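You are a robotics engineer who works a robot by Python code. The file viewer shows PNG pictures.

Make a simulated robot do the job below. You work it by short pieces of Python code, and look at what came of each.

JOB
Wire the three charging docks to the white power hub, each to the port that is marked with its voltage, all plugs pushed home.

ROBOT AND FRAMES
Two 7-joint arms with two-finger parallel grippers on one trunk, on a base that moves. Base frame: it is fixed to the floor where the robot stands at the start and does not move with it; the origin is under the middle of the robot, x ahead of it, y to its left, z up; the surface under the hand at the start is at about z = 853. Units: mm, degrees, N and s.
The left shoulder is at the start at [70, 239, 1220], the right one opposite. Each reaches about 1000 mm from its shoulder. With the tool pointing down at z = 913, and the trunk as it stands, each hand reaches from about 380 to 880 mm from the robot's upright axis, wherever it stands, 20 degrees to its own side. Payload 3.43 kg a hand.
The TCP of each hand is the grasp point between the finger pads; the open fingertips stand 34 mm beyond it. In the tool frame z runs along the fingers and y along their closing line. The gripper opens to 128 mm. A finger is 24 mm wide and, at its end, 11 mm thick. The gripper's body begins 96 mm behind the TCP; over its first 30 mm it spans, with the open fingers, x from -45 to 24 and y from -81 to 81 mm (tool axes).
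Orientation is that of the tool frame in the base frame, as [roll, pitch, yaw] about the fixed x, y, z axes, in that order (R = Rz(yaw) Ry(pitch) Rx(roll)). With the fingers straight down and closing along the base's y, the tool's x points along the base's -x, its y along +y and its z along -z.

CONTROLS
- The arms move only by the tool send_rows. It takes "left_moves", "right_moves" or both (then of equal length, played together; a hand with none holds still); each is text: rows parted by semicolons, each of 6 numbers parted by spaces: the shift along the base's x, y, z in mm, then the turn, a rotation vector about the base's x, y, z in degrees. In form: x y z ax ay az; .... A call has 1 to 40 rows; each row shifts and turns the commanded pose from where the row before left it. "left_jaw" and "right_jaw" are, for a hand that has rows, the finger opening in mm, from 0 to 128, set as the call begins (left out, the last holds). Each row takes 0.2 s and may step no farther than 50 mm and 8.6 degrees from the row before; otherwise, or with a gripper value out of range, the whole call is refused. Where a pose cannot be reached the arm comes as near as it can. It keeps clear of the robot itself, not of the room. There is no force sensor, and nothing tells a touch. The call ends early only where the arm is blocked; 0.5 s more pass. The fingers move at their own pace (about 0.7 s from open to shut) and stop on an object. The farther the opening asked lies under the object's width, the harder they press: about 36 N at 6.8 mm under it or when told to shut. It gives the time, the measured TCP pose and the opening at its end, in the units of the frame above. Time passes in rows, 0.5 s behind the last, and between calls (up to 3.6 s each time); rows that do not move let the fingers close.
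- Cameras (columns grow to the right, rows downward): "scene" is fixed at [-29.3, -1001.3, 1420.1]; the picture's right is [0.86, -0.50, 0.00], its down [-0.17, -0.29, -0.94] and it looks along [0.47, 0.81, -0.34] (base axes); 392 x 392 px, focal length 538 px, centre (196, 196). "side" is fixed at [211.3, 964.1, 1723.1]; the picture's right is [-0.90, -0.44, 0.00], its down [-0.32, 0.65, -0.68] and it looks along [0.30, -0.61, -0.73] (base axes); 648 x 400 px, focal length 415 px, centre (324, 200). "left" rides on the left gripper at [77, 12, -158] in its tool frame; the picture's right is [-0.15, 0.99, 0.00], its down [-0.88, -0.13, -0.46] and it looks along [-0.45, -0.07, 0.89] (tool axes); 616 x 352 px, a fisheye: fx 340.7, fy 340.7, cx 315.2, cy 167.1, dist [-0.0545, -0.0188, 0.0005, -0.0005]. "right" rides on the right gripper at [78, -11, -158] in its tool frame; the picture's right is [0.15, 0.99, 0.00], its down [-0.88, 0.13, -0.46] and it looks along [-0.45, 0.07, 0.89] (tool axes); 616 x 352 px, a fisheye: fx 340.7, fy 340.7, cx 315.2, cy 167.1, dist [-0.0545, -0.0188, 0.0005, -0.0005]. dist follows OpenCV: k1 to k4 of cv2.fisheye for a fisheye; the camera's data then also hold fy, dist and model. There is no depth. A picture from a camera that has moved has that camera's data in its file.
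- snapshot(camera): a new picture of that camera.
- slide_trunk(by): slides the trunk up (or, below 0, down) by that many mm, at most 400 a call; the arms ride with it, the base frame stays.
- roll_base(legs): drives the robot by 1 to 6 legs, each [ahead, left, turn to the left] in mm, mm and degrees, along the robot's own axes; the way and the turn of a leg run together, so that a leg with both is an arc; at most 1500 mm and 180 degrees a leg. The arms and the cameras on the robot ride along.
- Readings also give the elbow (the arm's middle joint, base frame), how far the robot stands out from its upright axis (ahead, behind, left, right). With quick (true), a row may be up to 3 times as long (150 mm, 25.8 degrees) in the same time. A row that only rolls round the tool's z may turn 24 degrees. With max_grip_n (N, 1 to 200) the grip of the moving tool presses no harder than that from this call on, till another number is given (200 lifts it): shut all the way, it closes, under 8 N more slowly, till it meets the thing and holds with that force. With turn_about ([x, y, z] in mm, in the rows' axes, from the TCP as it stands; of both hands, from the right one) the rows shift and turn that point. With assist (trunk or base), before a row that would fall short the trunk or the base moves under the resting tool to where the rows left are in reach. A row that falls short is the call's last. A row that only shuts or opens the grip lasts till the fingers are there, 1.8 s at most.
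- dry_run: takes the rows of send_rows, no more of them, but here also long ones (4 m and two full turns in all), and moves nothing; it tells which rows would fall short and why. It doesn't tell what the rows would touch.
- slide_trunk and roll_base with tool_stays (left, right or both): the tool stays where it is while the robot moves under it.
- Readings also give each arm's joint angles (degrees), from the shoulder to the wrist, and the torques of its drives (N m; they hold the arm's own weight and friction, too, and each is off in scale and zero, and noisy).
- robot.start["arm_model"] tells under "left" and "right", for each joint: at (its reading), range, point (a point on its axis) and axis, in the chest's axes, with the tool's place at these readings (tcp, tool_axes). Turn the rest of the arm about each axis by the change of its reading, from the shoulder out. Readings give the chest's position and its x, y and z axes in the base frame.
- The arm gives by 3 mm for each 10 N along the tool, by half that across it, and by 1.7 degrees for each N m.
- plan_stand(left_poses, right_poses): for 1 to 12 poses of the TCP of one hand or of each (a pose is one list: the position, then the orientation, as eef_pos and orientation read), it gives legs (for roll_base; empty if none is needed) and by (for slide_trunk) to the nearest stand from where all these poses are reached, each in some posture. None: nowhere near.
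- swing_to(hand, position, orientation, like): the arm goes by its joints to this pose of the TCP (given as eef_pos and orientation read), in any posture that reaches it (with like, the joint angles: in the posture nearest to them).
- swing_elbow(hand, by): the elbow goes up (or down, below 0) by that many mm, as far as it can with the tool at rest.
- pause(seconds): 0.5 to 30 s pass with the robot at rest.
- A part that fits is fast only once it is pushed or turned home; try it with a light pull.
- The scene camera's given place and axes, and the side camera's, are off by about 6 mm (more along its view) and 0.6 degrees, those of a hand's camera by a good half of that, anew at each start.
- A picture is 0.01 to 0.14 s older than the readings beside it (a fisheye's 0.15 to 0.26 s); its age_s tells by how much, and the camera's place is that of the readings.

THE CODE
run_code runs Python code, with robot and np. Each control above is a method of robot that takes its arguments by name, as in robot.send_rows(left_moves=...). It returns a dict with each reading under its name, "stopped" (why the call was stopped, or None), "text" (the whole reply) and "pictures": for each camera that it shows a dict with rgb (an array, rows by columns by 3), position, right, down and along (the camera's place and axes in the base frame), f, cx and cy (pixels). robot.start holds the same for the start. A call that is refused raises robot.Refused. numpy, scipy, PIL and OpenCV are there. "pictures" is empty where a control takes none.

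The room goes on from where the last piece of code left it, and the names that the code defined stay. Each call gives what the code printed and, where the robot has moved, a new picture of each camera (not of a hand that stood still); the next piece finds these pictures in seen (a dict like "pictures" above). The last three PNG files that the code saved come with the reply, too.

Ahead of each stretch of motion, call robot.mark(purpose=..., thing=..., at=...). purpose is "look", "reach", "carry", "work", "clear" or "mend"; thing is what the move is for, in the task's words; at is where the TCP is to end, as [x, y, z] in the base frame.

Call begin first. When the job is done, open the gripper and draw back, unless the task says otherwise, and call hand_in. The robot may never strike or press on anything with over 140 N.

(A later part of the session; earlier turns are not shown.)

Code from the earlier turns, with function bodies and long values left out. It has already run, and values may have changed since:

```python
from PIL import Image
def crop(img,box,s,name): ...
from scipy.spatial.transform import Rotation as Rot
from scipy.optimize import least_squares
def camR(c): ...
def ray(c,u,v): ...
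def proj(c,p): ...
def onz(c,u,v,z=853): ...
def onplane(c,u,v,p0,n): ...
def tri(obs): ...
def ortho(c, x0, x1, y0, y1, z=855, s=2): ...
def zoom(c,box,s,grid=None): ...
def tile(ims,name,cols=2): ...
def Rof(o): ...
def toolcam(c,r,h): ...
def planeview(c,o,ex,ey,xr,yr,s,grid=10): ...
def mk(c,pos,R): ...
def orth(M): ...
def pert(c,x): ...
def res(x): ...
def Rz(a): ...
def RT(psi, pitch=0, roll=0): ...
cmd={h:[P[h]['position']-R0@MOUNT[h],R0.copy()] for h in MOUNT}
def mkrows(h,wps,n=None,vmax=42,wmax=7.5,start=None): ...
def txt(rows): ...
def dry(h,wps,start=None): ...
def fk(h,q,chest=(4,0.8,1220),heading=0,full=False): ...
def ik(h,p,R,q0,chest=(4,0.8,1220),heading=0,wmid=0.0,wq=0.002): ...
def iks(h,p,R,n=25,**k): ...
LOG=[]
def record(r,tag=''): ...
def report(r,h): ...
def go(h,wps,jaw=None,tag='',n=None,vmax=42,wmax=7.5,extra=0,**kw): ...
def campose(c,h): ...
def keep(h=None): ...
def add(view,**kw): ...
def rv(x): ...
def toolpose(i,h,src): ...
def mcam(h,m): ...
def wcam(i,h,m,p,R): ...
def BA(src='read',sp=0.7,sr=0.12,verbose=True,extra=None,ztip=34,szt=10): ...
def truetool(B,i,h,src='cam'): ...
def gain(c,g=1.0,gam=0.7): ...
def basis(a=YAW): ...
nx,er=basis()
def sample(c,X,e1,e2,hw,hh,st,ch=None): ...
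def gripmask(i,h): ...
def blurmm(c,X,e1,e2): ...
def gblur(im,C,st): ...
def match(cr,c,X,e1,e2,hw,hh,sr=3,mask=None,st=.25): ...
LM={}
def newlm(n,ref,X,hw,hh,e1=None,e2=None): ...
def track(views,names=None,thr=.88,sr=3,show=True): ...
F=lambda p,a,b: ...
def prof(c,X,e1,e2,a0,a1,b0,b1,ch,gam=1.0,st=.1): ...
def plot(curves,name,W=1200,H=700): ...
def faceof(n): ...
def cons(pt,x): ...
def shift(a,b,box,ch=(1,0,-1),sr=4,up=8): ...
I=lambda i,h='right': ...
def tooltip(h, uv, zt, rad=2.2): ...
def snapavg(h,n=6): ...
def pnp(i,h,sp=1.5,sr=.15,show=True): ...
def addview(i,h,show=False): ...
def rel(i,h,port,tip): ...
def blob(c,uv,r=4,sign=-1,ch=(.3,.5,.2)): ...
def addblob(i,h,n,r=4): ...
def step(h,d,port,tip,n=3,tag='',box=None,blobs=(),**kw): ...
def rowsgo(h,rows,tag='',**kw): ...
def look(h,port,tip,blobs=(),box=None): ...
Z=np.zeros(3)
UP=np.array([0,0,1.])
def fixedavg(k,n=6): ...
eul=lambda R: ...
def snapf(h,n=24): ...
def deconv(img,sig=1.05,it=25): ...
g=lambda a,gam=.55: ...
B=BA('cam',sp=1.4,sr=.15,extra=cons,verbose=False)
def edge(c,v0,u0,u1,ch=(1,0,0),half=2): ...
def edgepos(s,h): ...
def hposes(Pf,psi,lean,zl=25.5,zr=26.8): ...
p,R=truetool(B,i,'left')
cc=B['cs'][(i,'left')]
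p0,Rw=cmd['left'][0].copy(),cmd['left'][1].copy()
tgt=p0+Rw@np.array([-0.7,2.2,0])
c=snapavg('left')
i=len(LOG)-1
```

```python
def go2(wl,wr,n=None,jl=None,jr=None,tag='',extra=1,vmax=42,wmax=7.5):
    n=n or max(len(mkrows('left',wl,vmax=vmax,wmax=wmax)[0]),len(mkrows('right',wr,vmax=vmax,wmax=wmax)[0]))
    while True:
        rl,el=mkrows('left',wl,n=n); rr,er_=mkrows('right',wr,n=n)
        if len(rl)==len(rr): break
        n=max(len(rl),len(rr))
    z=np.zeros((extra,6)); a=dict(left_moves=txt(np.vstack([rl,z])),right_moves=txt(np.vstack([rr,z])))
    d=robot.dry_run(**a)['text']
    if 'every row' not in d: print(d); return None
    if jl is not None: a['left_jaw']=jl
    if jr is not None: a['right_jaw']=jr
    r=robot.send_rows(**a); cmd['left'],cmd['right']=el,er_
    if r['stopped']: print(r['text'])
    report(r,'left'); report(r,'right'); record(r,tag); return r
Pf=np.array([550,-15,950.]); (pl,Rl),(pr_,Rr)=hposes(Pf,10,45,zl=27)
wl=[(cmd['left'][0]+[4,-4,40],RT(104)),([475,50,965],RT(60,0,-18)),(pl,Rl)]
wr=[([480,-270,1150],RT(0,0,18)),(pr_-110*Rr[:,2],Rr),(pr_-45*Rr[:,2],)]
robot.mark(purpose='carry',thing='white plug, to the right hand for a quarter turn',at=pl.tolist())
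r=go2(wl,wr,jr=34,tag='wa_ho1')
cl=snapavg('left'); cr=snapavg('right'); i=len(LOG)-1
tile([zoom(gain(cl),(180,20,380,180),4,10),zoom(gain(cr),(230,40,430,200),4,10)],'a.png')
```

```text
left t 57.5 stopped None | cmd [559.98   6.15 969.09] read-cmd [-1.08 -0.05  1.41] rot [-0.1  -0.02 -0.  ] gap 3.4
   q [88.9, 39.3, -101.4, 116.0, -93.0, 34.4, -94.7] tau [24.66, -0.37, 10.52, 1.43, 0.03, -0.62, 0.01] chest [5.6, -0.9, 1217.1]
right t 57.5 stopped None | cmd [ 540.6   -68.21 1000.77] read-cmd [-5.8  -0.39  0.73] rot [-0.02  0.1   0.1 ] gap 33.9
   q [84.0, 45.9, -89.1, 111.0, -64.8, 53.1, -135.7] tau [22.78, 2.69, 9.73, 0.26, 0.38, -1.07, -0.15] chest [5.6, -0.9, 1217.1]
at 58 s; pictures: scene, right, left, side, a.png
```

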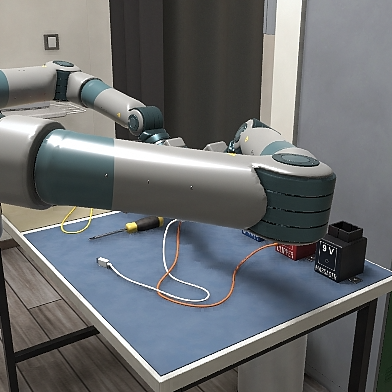

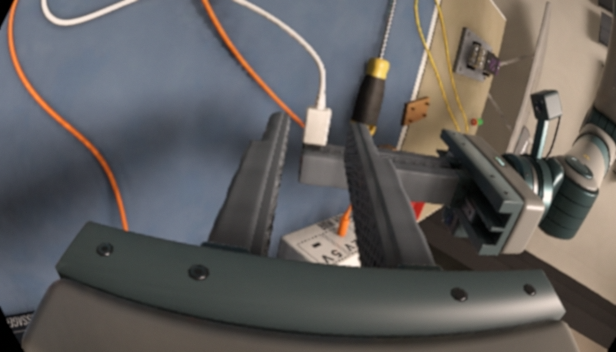

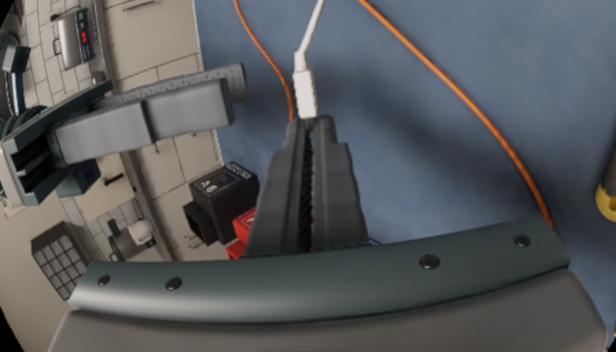

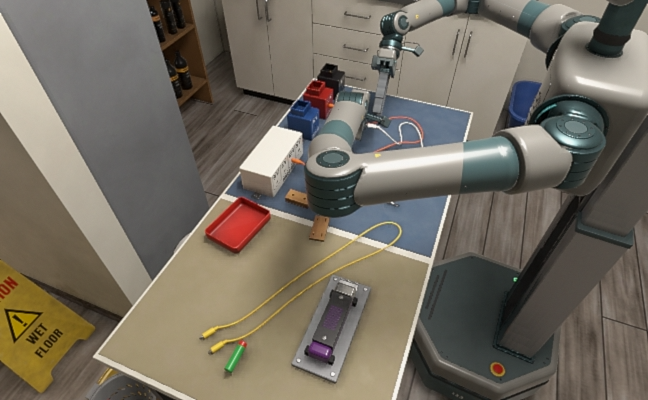

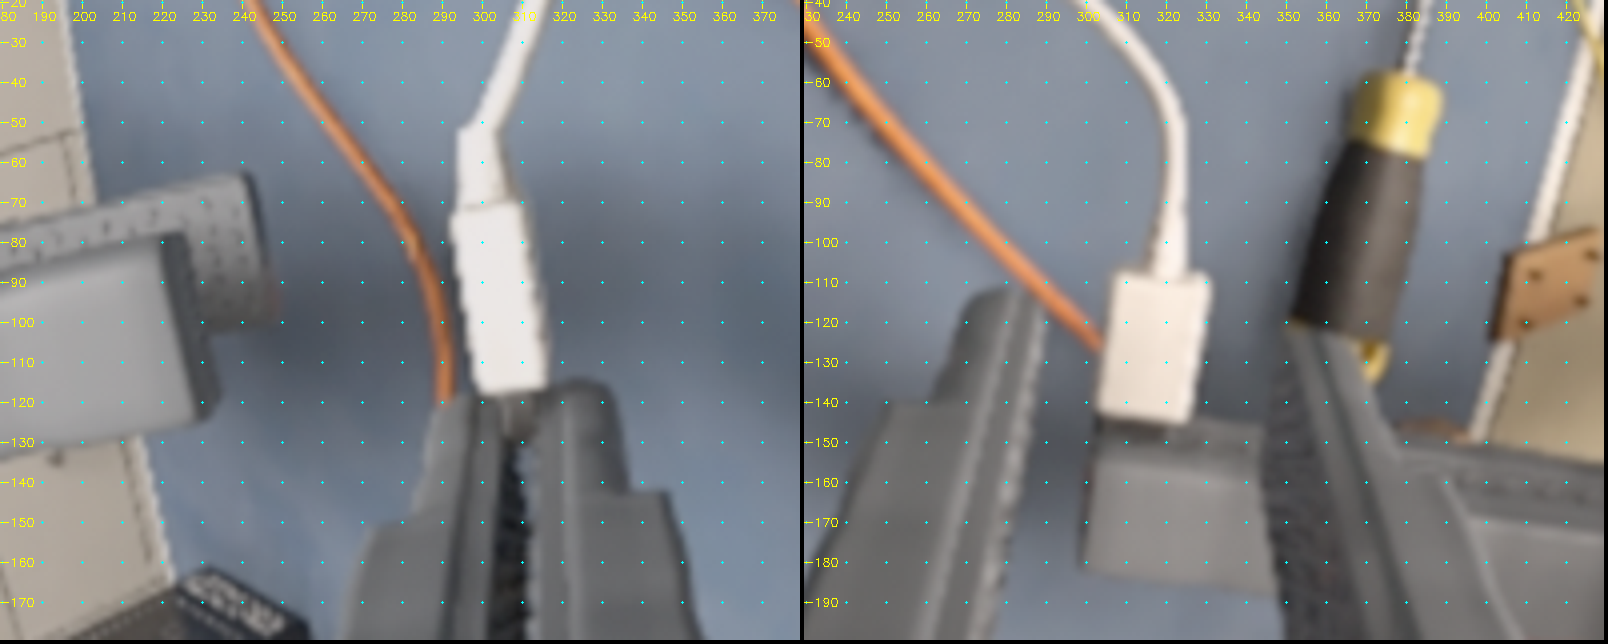

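```python
tR=mcam('right',B['m']['right']); tL=mcam('left',B['m']['left'])
for z in(65,67,69):
    q=np.array([onz(tR,*uv,z) for uv in((307.5,107.5),(331.3,109),(303.3,142.7),(326.7,145.3))]); print(z,q.round(1).tolist())
# left camera: right fingertip inner corners (near finger is at right-tool +y)
Rrel=cmd['left'][1].T@cmd['right'][1]; prel=cmd['left'][1].T@(cmd['right'][0]-cmd['left'][0])
for s in(1,-1):
    for xx in(11.2,-11.2):
        print(s,xx,proj(tL,prel+Rrel@[xx,s*17.5,31.06]),proj(tL,prel+Rrel@[xx,s*27.5,31.06]))
Image.fromarray(zoom(gain(cl),(205,45,335,135),11,5)).save('a.png')
```

```text
65 [[5.6, -7.2, 65.0], [7.0, 8.8, 65.0], [-20.5, -6.5, 65.0], [-20.1, 10.1, 65.0]]
67 [[5.0, -7.2, 67.0], [6.4, 9.0, 67.0], [-21.4, -6.5, 67.0], [-20.9, 10.3, 67.0]]
69 [[4.4, -7.1, 69.0], [5.8, 9.2, 69.0], [-22.3, -6.4, 69.0], [-21.8, 10.5, 69.0]]
1 11.2 [221.81  84.51] [216.56  89.29]
1 -11.2 [231.   124.49] [226.55 131.28]
-1 11.2 [236.64  71.33] [240.09  68.33]
-1 -11.2 [243.78 105.39] [246.79 100.98]
at 58 s; pictures: a.png
```

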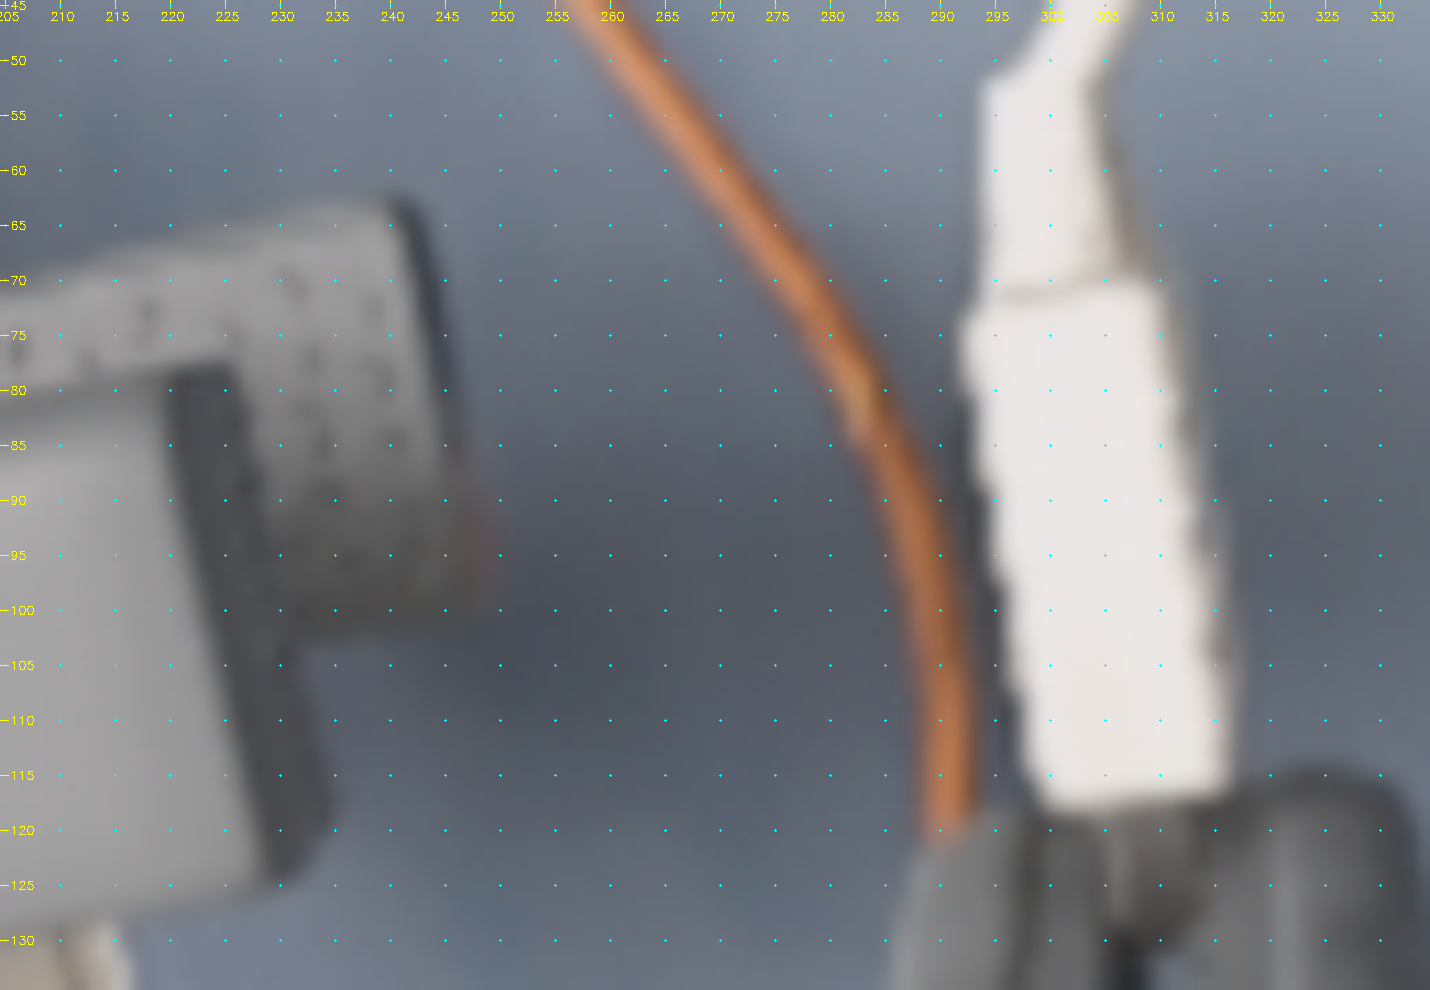

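```python
def hofit(oL,oR,fRinL,gapR,fLinR=(),gapL=3.4,dims=(25.6,15.9,9.8),sdim=.4):
    Rrel=cmd['left'][1].T@cmd['right'][1]; prel=cmd['left'][1].T@(cmd['right'][0]-cmd['left'][0])
    def un(x): return prel+x[:3],rv(x[3:6])@Rrel,x[6:9],rv(x[9:12]),x[12:15]
    def f(x):
        pr,Rr,pp,Rp,dm=un(x); r=[]
        P_=lambda k:pp+Rp@np.array([k[0]*dm[0],k[1]*dm[2]/2,k[2]*dm[1]/2])   # k: (0 front/1 rear, +-y of left, +-z of left)
        for k,uv in oL: r+=list((proj(tL,P_(k))-uv)/.4)
        for k,uv in oR: r+=list((proj(tR,Rr.T@(P_(k)-pr))-uv)/.4)
        for (sx,sy),uv in fRinL: r+=list((proj(tL,pr+Rr@[sx*11.6,sy*(gapR/2+.5),31.06])-uv)/.6)
        for (sx,sy),uv in fLinR: r+=list((proj(tR,Rr.T@(np.array([sx*11.6,sy*(gapL/2+.5),31.06])-pr))-uv)/.8)
        r+=list(x[:3]/4)+list(x[3:6]/.3)+[(x[6]-13.5)/2,x[7]/.4,(x[8]-27)/1.2,x[9]/.4,x[10]/3,x[11]/.5]+list((dm-dims)/sdim)
        return np.array(r)
    s=least_squares(f,np.r_[np.zeros(6),13.5,0,27,0,0,0,dims],loss='soft_l1'); pr,Rr,pp,Rp,dm=un(s.x)
    ax=Rr.T@Rp[:,0]; front=Rr.T@(pp-pr); J=np.sqrt(np.diag(np.linalg.inv(s.jac.T@s.jac)))
    print('cost',round(s.cost,1),'rel d',s.x[:6],'plug in L',s.x[6:12],'dims',dm); print(' front face in R',front,'yaw(+left)',np.degrees(np.arctan2(-ax[1],ax[0])),'pitch(nose up+)',np.degrees(np.arctan2(ax[2],ax[0])))
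    print(' res',s.fun[:-15].round(1)); return front,ax,dm
oL=[((1,-1,-1),(291.7,72.8)),((1,1,-1),(310.3,70.3)),((0,-1,-1),(298.7,118.7)),((0,1,-1),(316.5,116.7))]
oR=[((1,-1,1),(307.5,107.3)),((1,-1,-1),(331.5,109.2)),((0,-1,1),(303,142.7)),((0,-1,-1),(326.8,145.5))]
fR=[((1,1),(225.5,77.7)),((-1,1),(235.2,119)),((1,-1),(240,63.3)),((-1,-1),(246.5,100.3))]
front,ax,dm=hofit(oL,oR,fR,33.9)
```

```text
cost 9.0 rel d [2.75 2.38 1.46 0.02 0.24 0.01] plug in L [14.87 -0.45 26.93 -0.05 -1.38  0.57] dims [25.99 16.34  9.81]
 front face in R [-19.86   1.63  68.98] yaw(+left) 1.6237923037520485 pitch(nose up+) 0.5575101114642006
 res [-0.1 -0.2 -0.3 -0.3  0.3  0.4  0.4 -0.2 -0.1  0.2  0.1  2.4  0.8 -0.2 -0.8 -0.8  0.2 -0.5 -0.5 -0.2 -0.3  3.2  0.9  0.4]
at 58 s; pictures: none, as the robot has not moved
```

```python
p0,R_=cmd['right'][0].copy(),cmd['right'][1].copy()
Rn=R_@rv([0,0,-1.6]); tgt=p0+R_@front-Rn@np.array([-18.7,0,26.5])
robot.mark(purpose='reach',thing='white plug, from the left hand',at=tgt.tolist())
r=go('right',[(tgt,Rn)],vmax=16,extra=1,jaw=28,tag='wa_ho2')
cl=snapavg('left'); cr=snapavg('right'); i=len(LOG)-1
tile([zoom(gain(cl),(255,45,345,145),9,5),zoom(gain(cr),(275,95,365,195),9,5)],'a.png')
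```

```text
right t 58.8 stopped None | cmd [536.39 -37.66 971.52] read-cmd [-6.49 -0.54  0.68] rot [ 0.18  0.17 -0.13] gap 27.9
   q [82.5, 42.4, -91.9, 111.1, -68.7, 48.5, -134.7] tau [22.11, 1.77, 9.35, -0.07, 0.2, -1.15, -0.11] chest [5.6, -0.7, 1217.0]
at 59 s; pictures: scene, right, side, a.png
```

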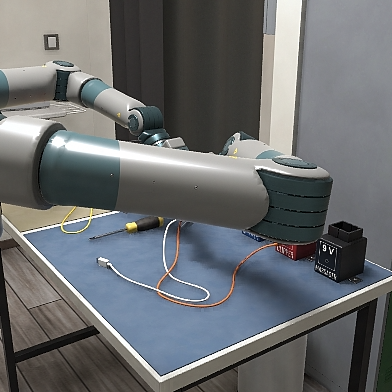

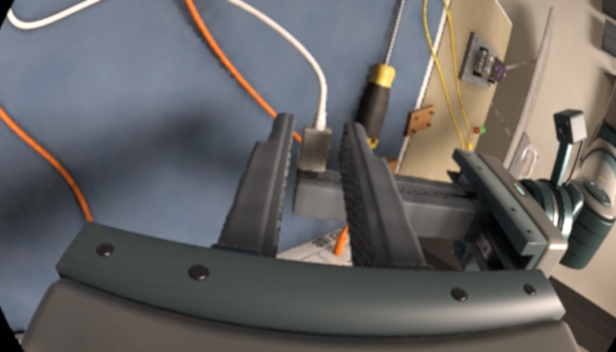

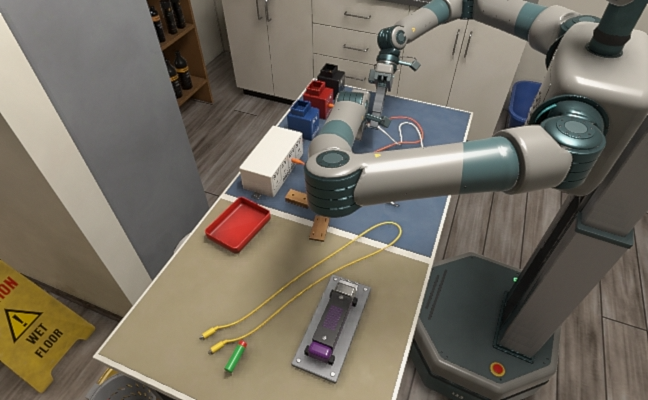

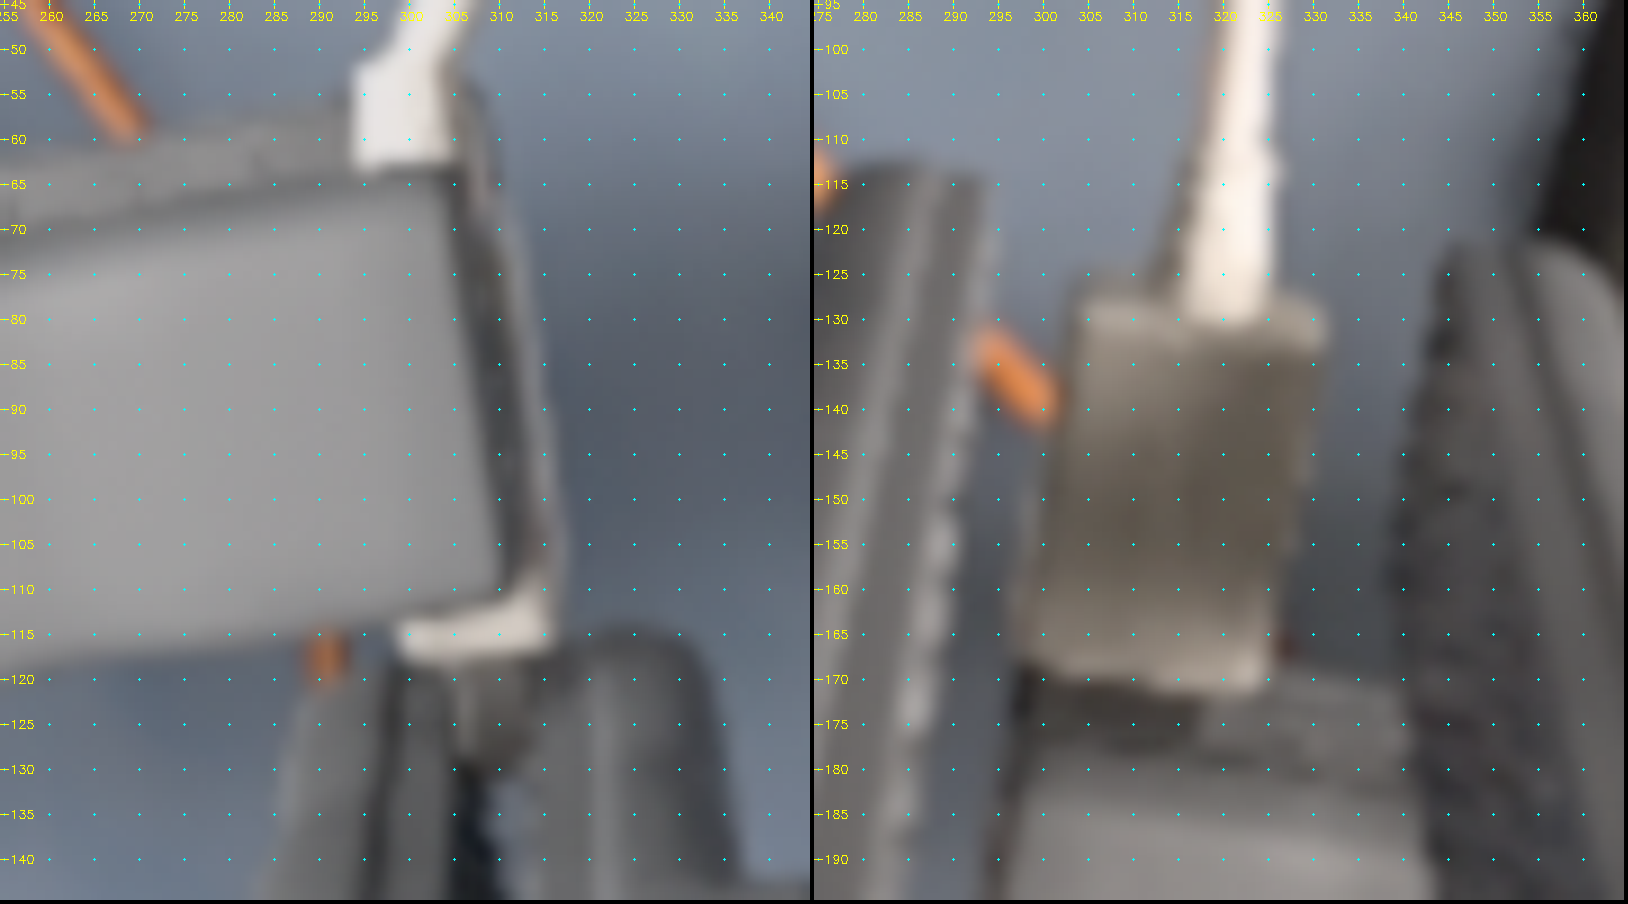

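```python
r=go('right',[(cmd['right'][0],)],jaw=0,n=1,extra=1,tag='wa_ho3')
cl=snapavg('left',10); cr=snapavg('right',10); i=len(LOG)-1; iho=i
tile([zoom(gain(cl),(275,45,335,135),11,5),zoom(gain(cr),(285,105,345,195),11,5)],'a.png')
```

```text
right t 59.5 stopped None | cmd [536.39 -37.66 971.52] read-cmd [-6.09 -0.54  0.18] rot [ 0.18  0.17 -0.13] gap 15.7
   q [82.5, 42.4, -91.9, 111.0, -68.7, 48.6, -134.7] tau [23.03, 1.44, 9.96, 0.19, 0.42, -1.39, -0.17] chest [5.6, -0.7, 1217.0]
at 60 s; pictures: scene, right, side, a.png
```

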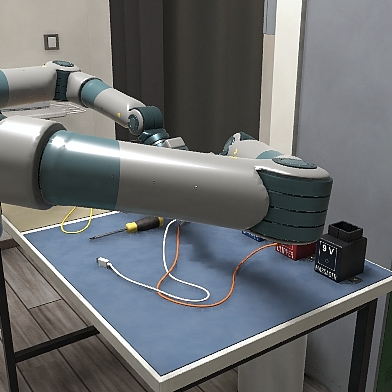

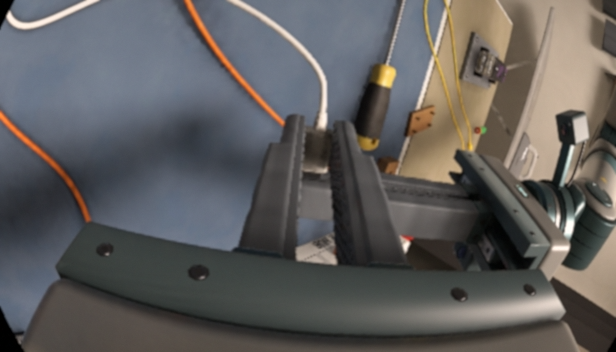

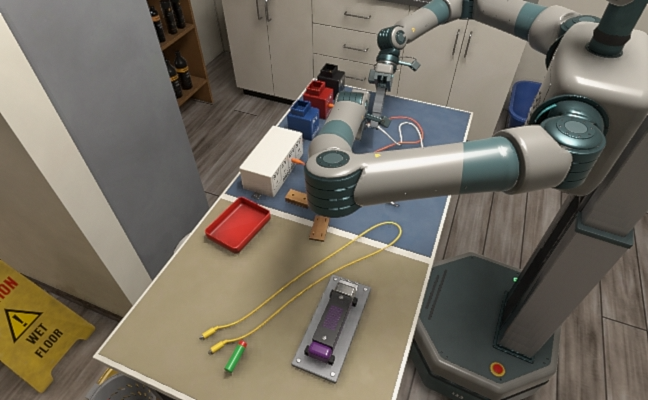

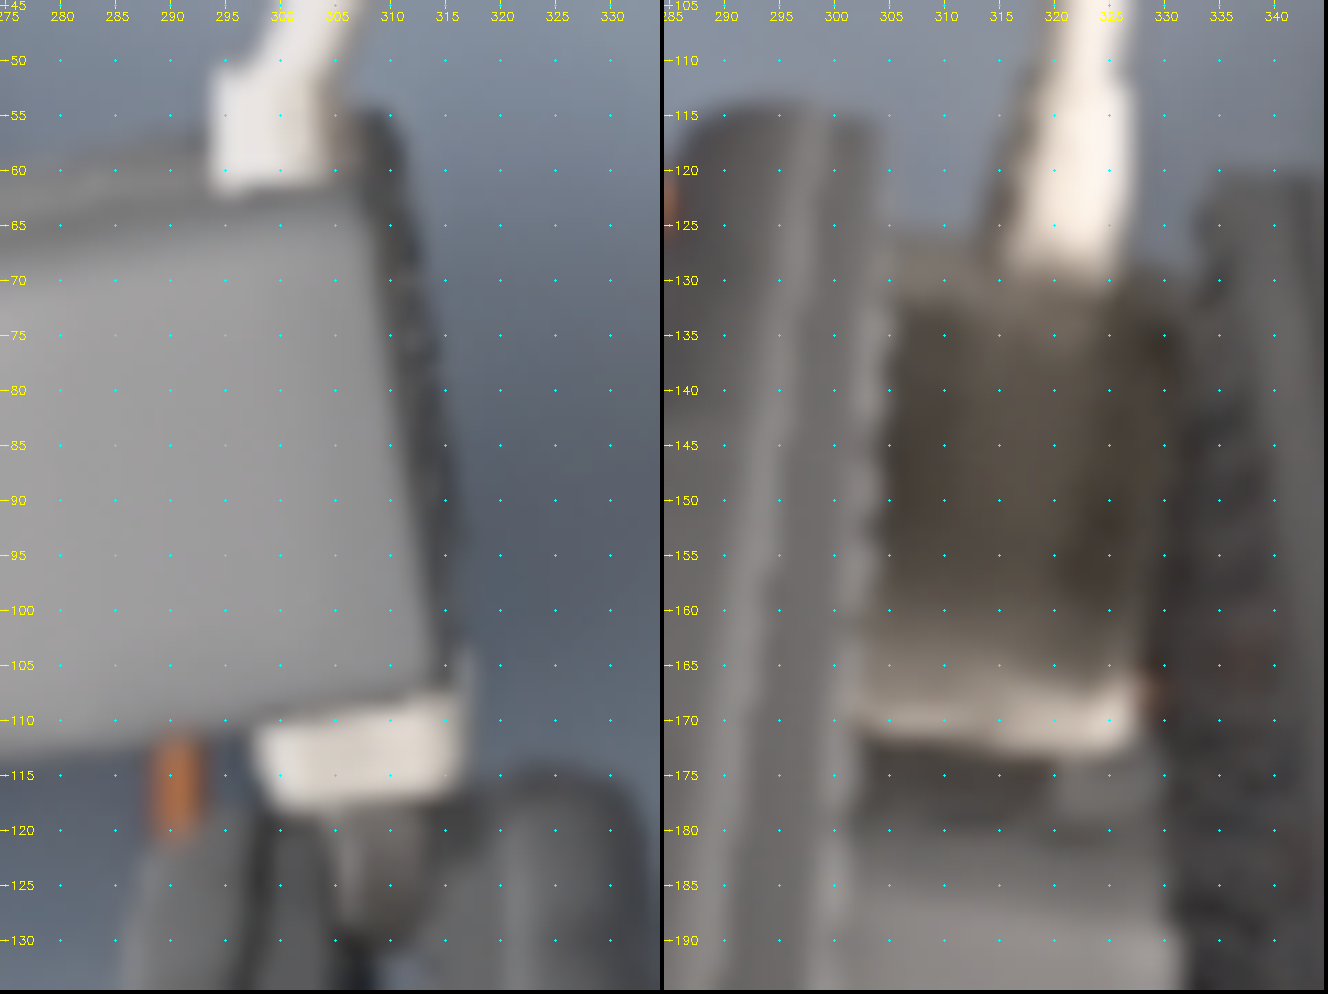

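```python
robot.mark(purpose='clear',thing='white plug, now in the right hand',at=(cmd['left'][0]-60*cmd['left'][1][:,2]).tolist())
r=go('left',[(cmd['left'][0],)],jaw=26,n=1,extra=1,tag='wa_ho4')
cl=snapavg('left',12); cr=snapavg('right',12); i=len(LOG)-1; iho=i
tile([zoom(gain(cl),(275,45,335,140),11,5),zoom(gain(cr),(285,105,345,200),11,5)],'a.png')
```

```text
left t 60.5 stopped None | cmd [559.98   6.15 969.09] read-cmd [-1.18  0.05  0.91] rot [-0.12  0.08  0.  ] gap 26.6
   q [88.9, 39.3, -101.5, 115.9, -92.9, 34.4, -94.7] tau [24.06, 0.49, 10.54, 1.19, 0.07, -0.64, -0.05] chest [5.6, -0.7, 1217.0]
at 61 s; pictures: scene, left, side, a.png
```

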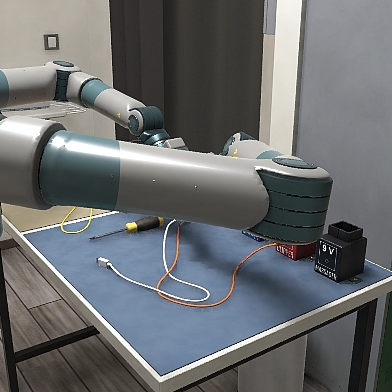

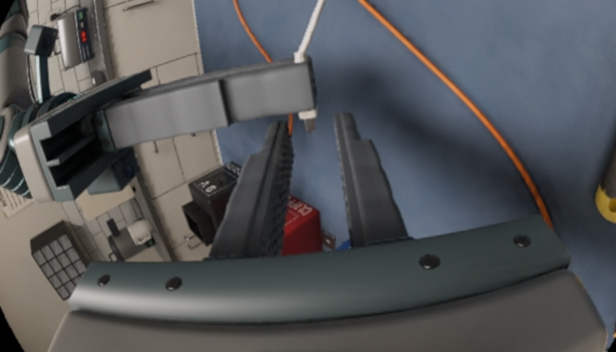

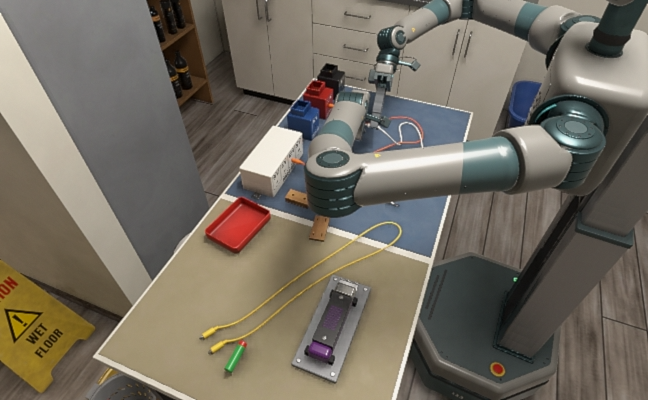

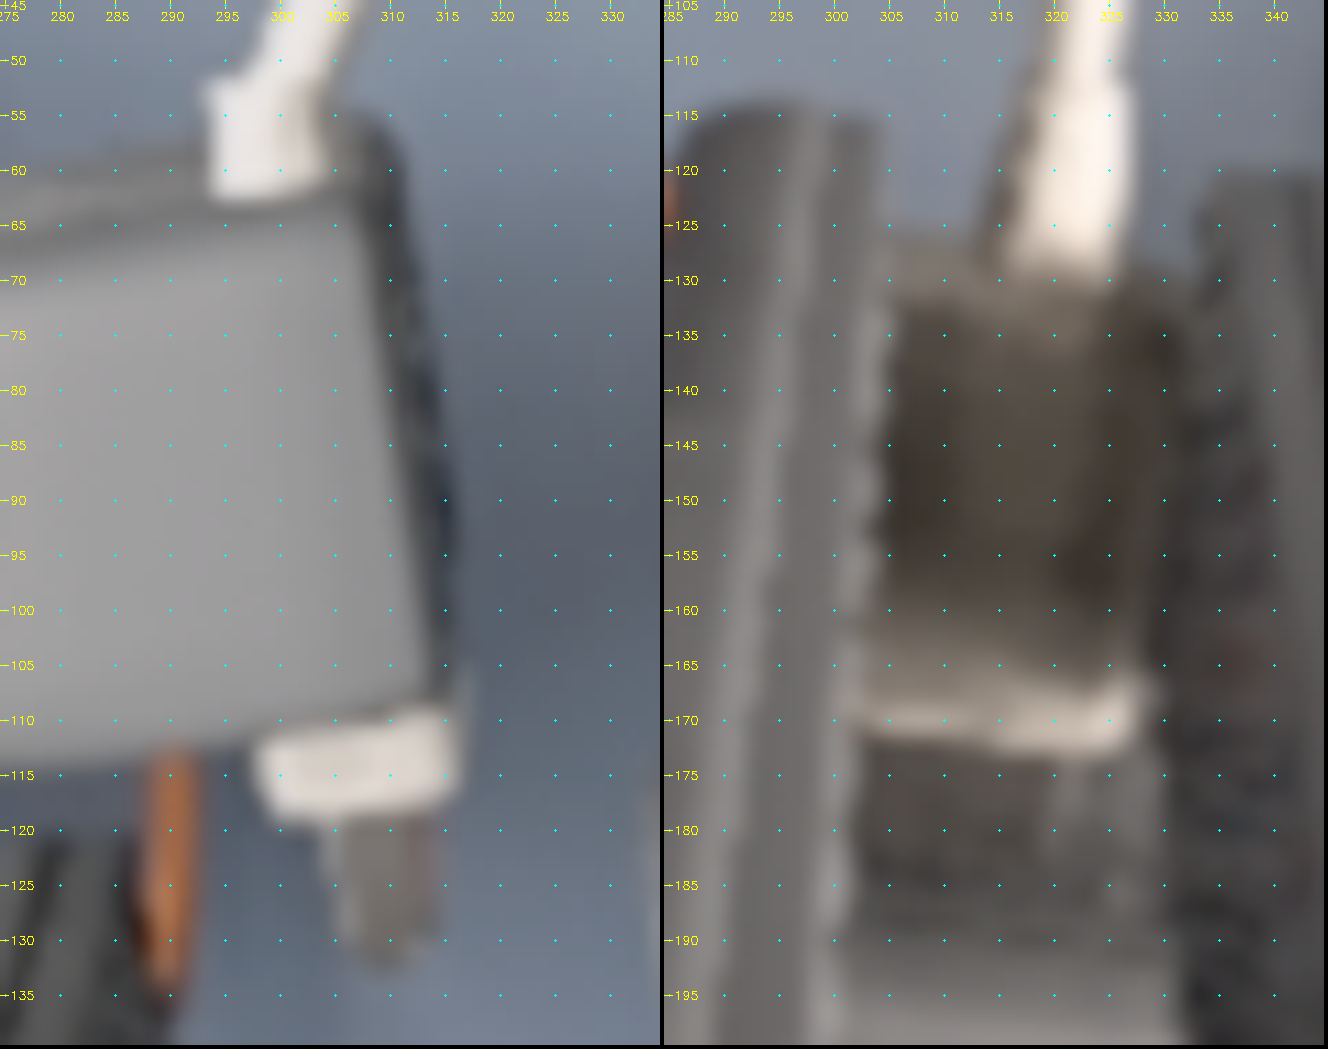

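```python
print('finger end',[onz(tL,*uv,19) for uv in((310.0,64),(316.1,104))])
print('far finger end',[onz(tL,*uv,35) for uv in((309.5,55),)])
print('body',[onz(tL,*uv,19.5) for uv in((298.1,114),(316.0,113))],'tip',[onz(tL,*uv,23) for uv in((304.5,123),(313.5,122),(310,132.8))],'relief',[onz(tL,*uv,27) for uv in((293.8,58),(305,57))])
for nm,uv,z in(('front edge L',(303,171.6),21.5),('front edge R',(326,173),21.5),('rear',(318,131.5),21.5),('relief',(321.3,118),26.4)): print(nm,onz(tR,*uv,z))
print(np.degrees(Rot.from_matrix(cmd['left'][1].T@cmd['right'][1]).as_rotvec()))
```

```text
finger end [array([44.41,  5.11, 19.  ]), array([22.12,  5.15, 19.  ])]
far finger end [array([47.01,  4.94, 35.  ])]
body [array([17.72, -5.38, 19.5 ]), array([16.89,  4.35, 19.5 ])] tip [array([10.81, -3.03, 23.  ]), array([10.68,  2.06, 23.  ]), array([ 4.51, -0.84, 23.  ])] relief [array([47.75, -3.4 , 27.  ]), array([47.37,  2.68, 27.  ])]
front edge L [-19.96  -5.35  21.5 ]
front edge R [-18.88   8.17  21.5 ]
rear [ 6.36 -0.45 21.5 ]
relief [12.83  0.47 26.4 ]
[-89.99  -1.26  -1.26]
at 61 s; pictures: none, as the robot has not moved
```

```python
TIPW=np.array([-28.5,0.2,26.0]); Rg=RT(4.3)
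tgt=B['pt']['b5']-Rg@TIPW-7*nx-np.array([-2.5,-1.5,0]); print(tgt)
pl,Rl=cmd['left']; pr_,Rr=cmd['right']
robot.mark(purpose='carry',thing='white plug to the 5 V dock',at=tgt.tolist())
rl1,e1=mkrows('left',[(pl-45*Rl[:,2],)],n=2)
wl=[([520,85,1035],RT(30,0,-28)),([420,90,1020],RT(75,0,-5)),([352,62,965],RT(112))]
wr=[([600,-25,955],RT(8,0,20)),(tgt-22*nx+[0,0,3],Rg),(tgt,)]
n=18
rl2,el=mkrows('left',wl,n=n,start=e1); rr2,er_=mkrows('right',wr,n=len(rl2)); print(len(rl2),len(rr2))
RLs=np.vstack([rl1,rl2,np.zeros((2,6))]); RRs=np.vstack([np.zeros((2,6)),rr2,np.zeros((2,6))])
d=robot.dry_run(left_moves=txt(RLs),right_moves=txt(RRs))['text']; print(d)
if 'every row' in d:
    r=robot.send_rows(left_moves=txt(RLs),right_moves=txt(RRs)); cmd['left'],cmd['right']=el,er_; report(r,'left'); report(r,'right'); record(r,'wa_pre')
    snapavg('left'); look('right','b5',TIPW,box=(285,125,345,230))
```

```text
[693.9  -13.29 920.14]
18 18
every row is in reach
left t 65.1 stopped None | cmd [352.  62. 965.] read-cmd [0.4 1.1 0.3] rot [-0.13  0.06 -0.2 ] gap 26.6
   q [104.2, 20.2, -107.9, 141.0, -91.8, 71.6, 50.9] tau [21.19, 0.42, 7.73, 0.4, -0.07, 0.04, -0.09] chest [5.1, 0.2, 1219.8]
right t 65.1 stopped None | cmd [693.9  -13.29 920.14] read-cmd [-3.2  -1.21  0.26] rot [-0.11  0.19  0.  ] gap 15.7
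   q [93.7, 10.1, -106.8, 72.3, -81.6, 75.9, -123.6] tau [29.53, 1.1, 8.08, -2.75, -0.21, -0.58, -0.24] chest [5.1, 0.2, 1219.8]
pnp (35, 'right') 14 d [-0.04  0.5  -0.6  -0.05 -0.02  0.04] +- [0.11 0.2  0.15 0.05 0.12 0.04] rms px 0.20631204288380817
port - tip: ahead 7.68 right -0.19 up 0.45  tool rot err [-0.25  0.29 -0.04] true-cmd [-3.03 -1.6  -0.3 ] port px [308.97 192.43]
at 65 s; pictures: scene, right, left, side, a.png
```

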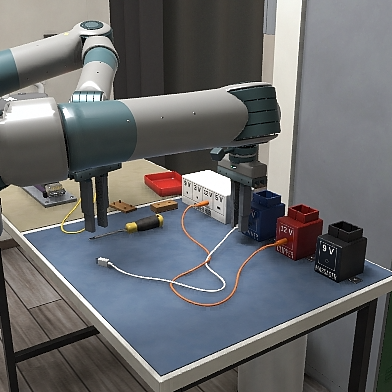

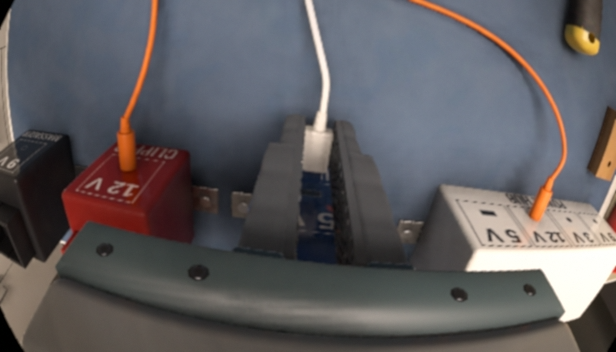

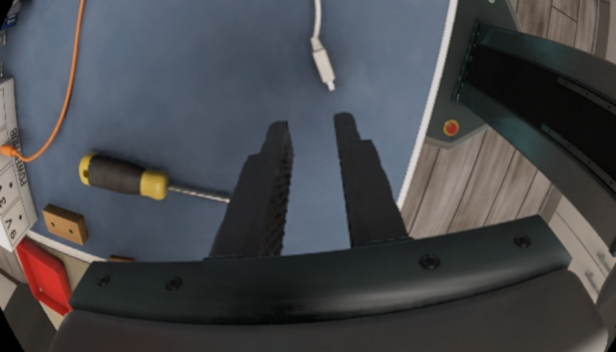

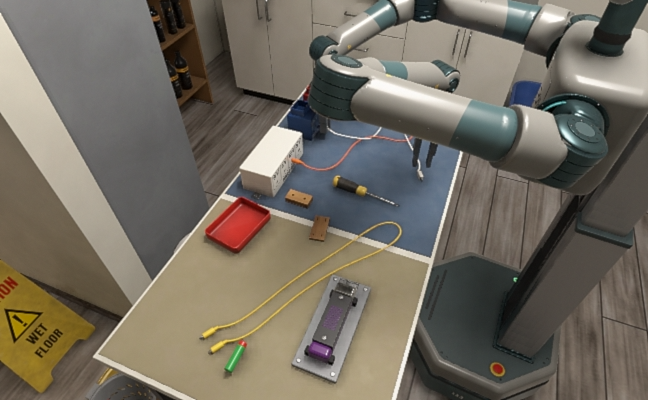

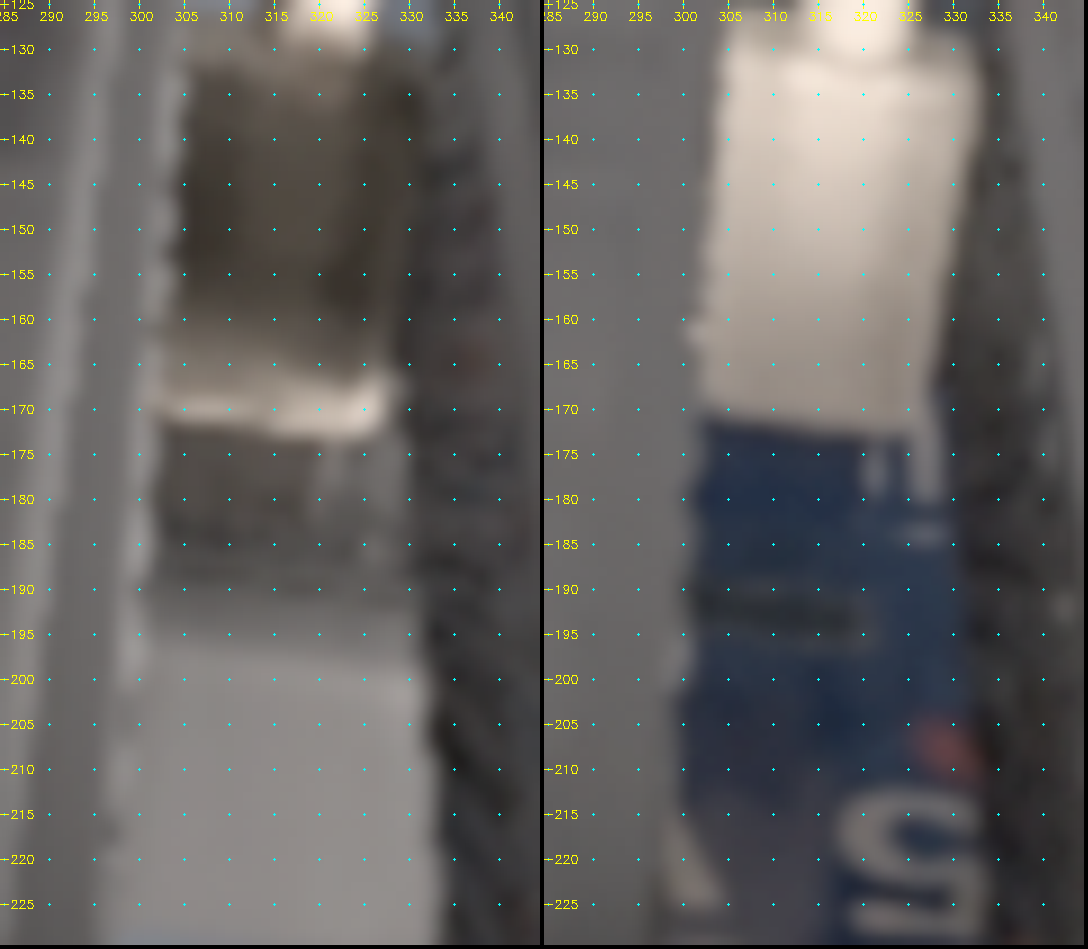

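```python
for n in('r12','h12','r_IP'): LM.pop(n,None)
robot.mark(purpose='work',thing='white plug into the 5 V dock',at=(cmd['right'][0]+17*nx).tolist())
rowsgo('right',[2.5*nx+0.4*UP-0.1*er,3.2*nx,3*nx,2.8*nx,Z],tag='wa_in1'); look('right','b5',TIPW,box=(285,125,345,230))
```

```text
right t 66.3 stopped None | cmd [705.36 -12.33 920.54] read-cmd [-5.76 -1.47  1.36] rot [-0.23  0.38 -0.1 ] gap 15.7
   q [93.2, 9.0, -106.4, 68.9, -81.0, 76.7, -125.9] tau [29.68, 1.94, 7.54, -4.01, -1.28, -1.56, -0.2] chest [4.8, 0.6, 1219.7]
pnp (36, 'right') 12 d [-0.7   0.17 -0.25  0.06 -0.1   0.03] +- [0.12 0.2  0.16 0.07 0.13 0.05] rms px 0.21462425750874603
port - tip: ahead -1.75 right 0.18 up -0.77  tool rot err [-0.26  0.39 -0.04] true-cmd [-5.07 -1.5   0.57] port px [310.54 178.33]
at 66 s; pictures: scene, right, side, a.png
```

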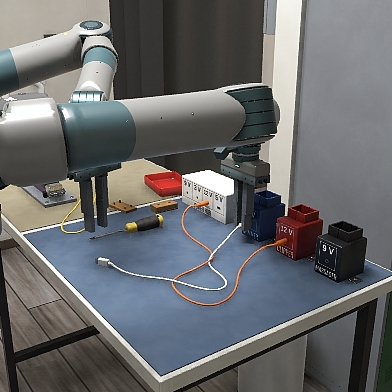

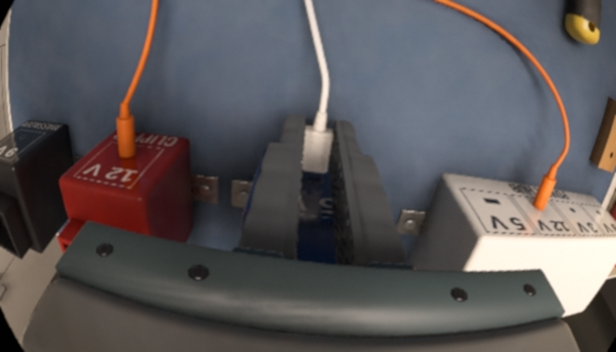

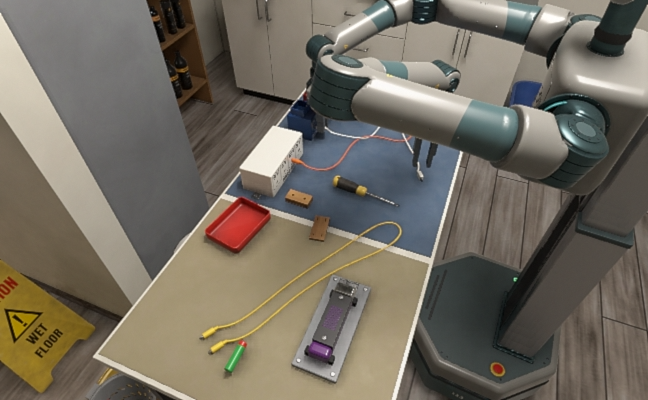

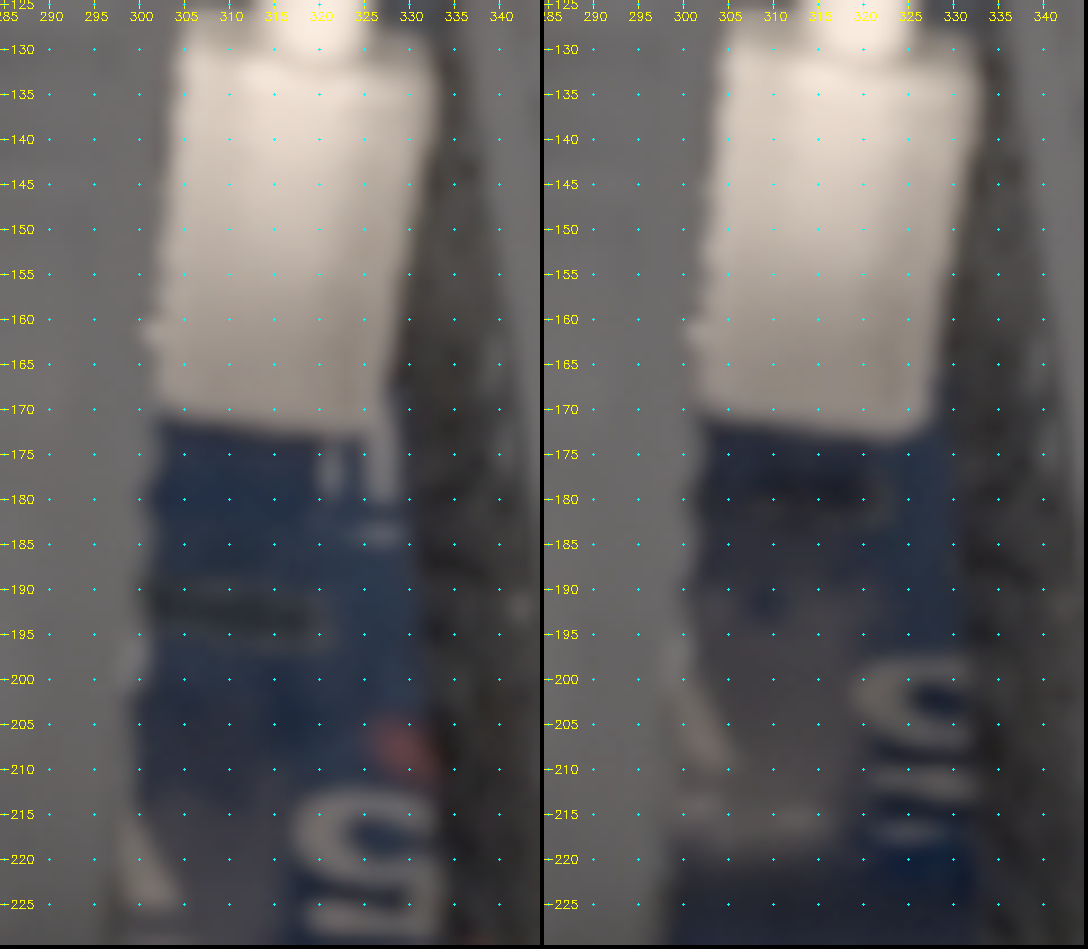

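```python
rowsgo('right',[2*nx,2*nx,Z],tag='wa_in2'); d=look('right','b5',TIPW,box=(285,125,345,230))
if d@nx<-3.5:
    rem=9.3+d@nx
    rowsgo('right',[(rem+5)/3*nx]*3+[Z],tag='wa_in3'); d=look('right','b5',TIPW,box=(285,125,345,230))
```

```text
right t 67.1 stopped None | cmd [709.35 -12.03 920.54] read-cmd [-7.05 -0.47  0.36] rot [-0.26  0.78  0.  ] gap 15.7
   q [93.0, 8.5, -106.3, 67.5, -80.6, 77.1, -126.9] tau [30.86, 2.7, 7.35, -5.49, -2.18, -2.55, -0.15] chest [2.7, 0.2, 1218.2]
pnp (37, 'right') 12 d [ 0.15 -1.3  -0.79  0.02 -0.    0.08] +- [0.12 0.2  0.17 0.07 0.12 0.04] rms px 0.22951628075698302
port - tip: ahead -4.43 right 0.45 up -0.80  tool rot err [-0.23  0.71  0.07] true-cmd [-6.26 -1.38  0.76] port px [310.72 174.42]
right t 68.1 stopped None | cmd [719.19 -11.29 920.54] read-cmd [-12.69  -0.51  -0.54] rot [-0.21  1.39  0.2 ] gap 15.7
   q [92.6, 7.8, -106.0, 65.0, -79.9, 77.8, -128.9] tau [34.44, 4.38, 8.02, -9.14, -3.94, -3.95, -0.24] chest [2.3, 0.9, 1218.7]
pnp (38, 'right') 11 d [-1.32 -1.04  0.07  0.   -0.21  0.02] +- [0.13 0.21 0.17 0.08 0.17 0.05] rms px 0.24269220618373333
port - tip: ahead -8.74 right 0.62 up -0.79  tool rot err [-0.17  1.18  0.21] true-cmd [-11.6   -1.73   0.98] port px [311.5  168.11]
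at 68 s; pictures: scene, right, side, a.png
```

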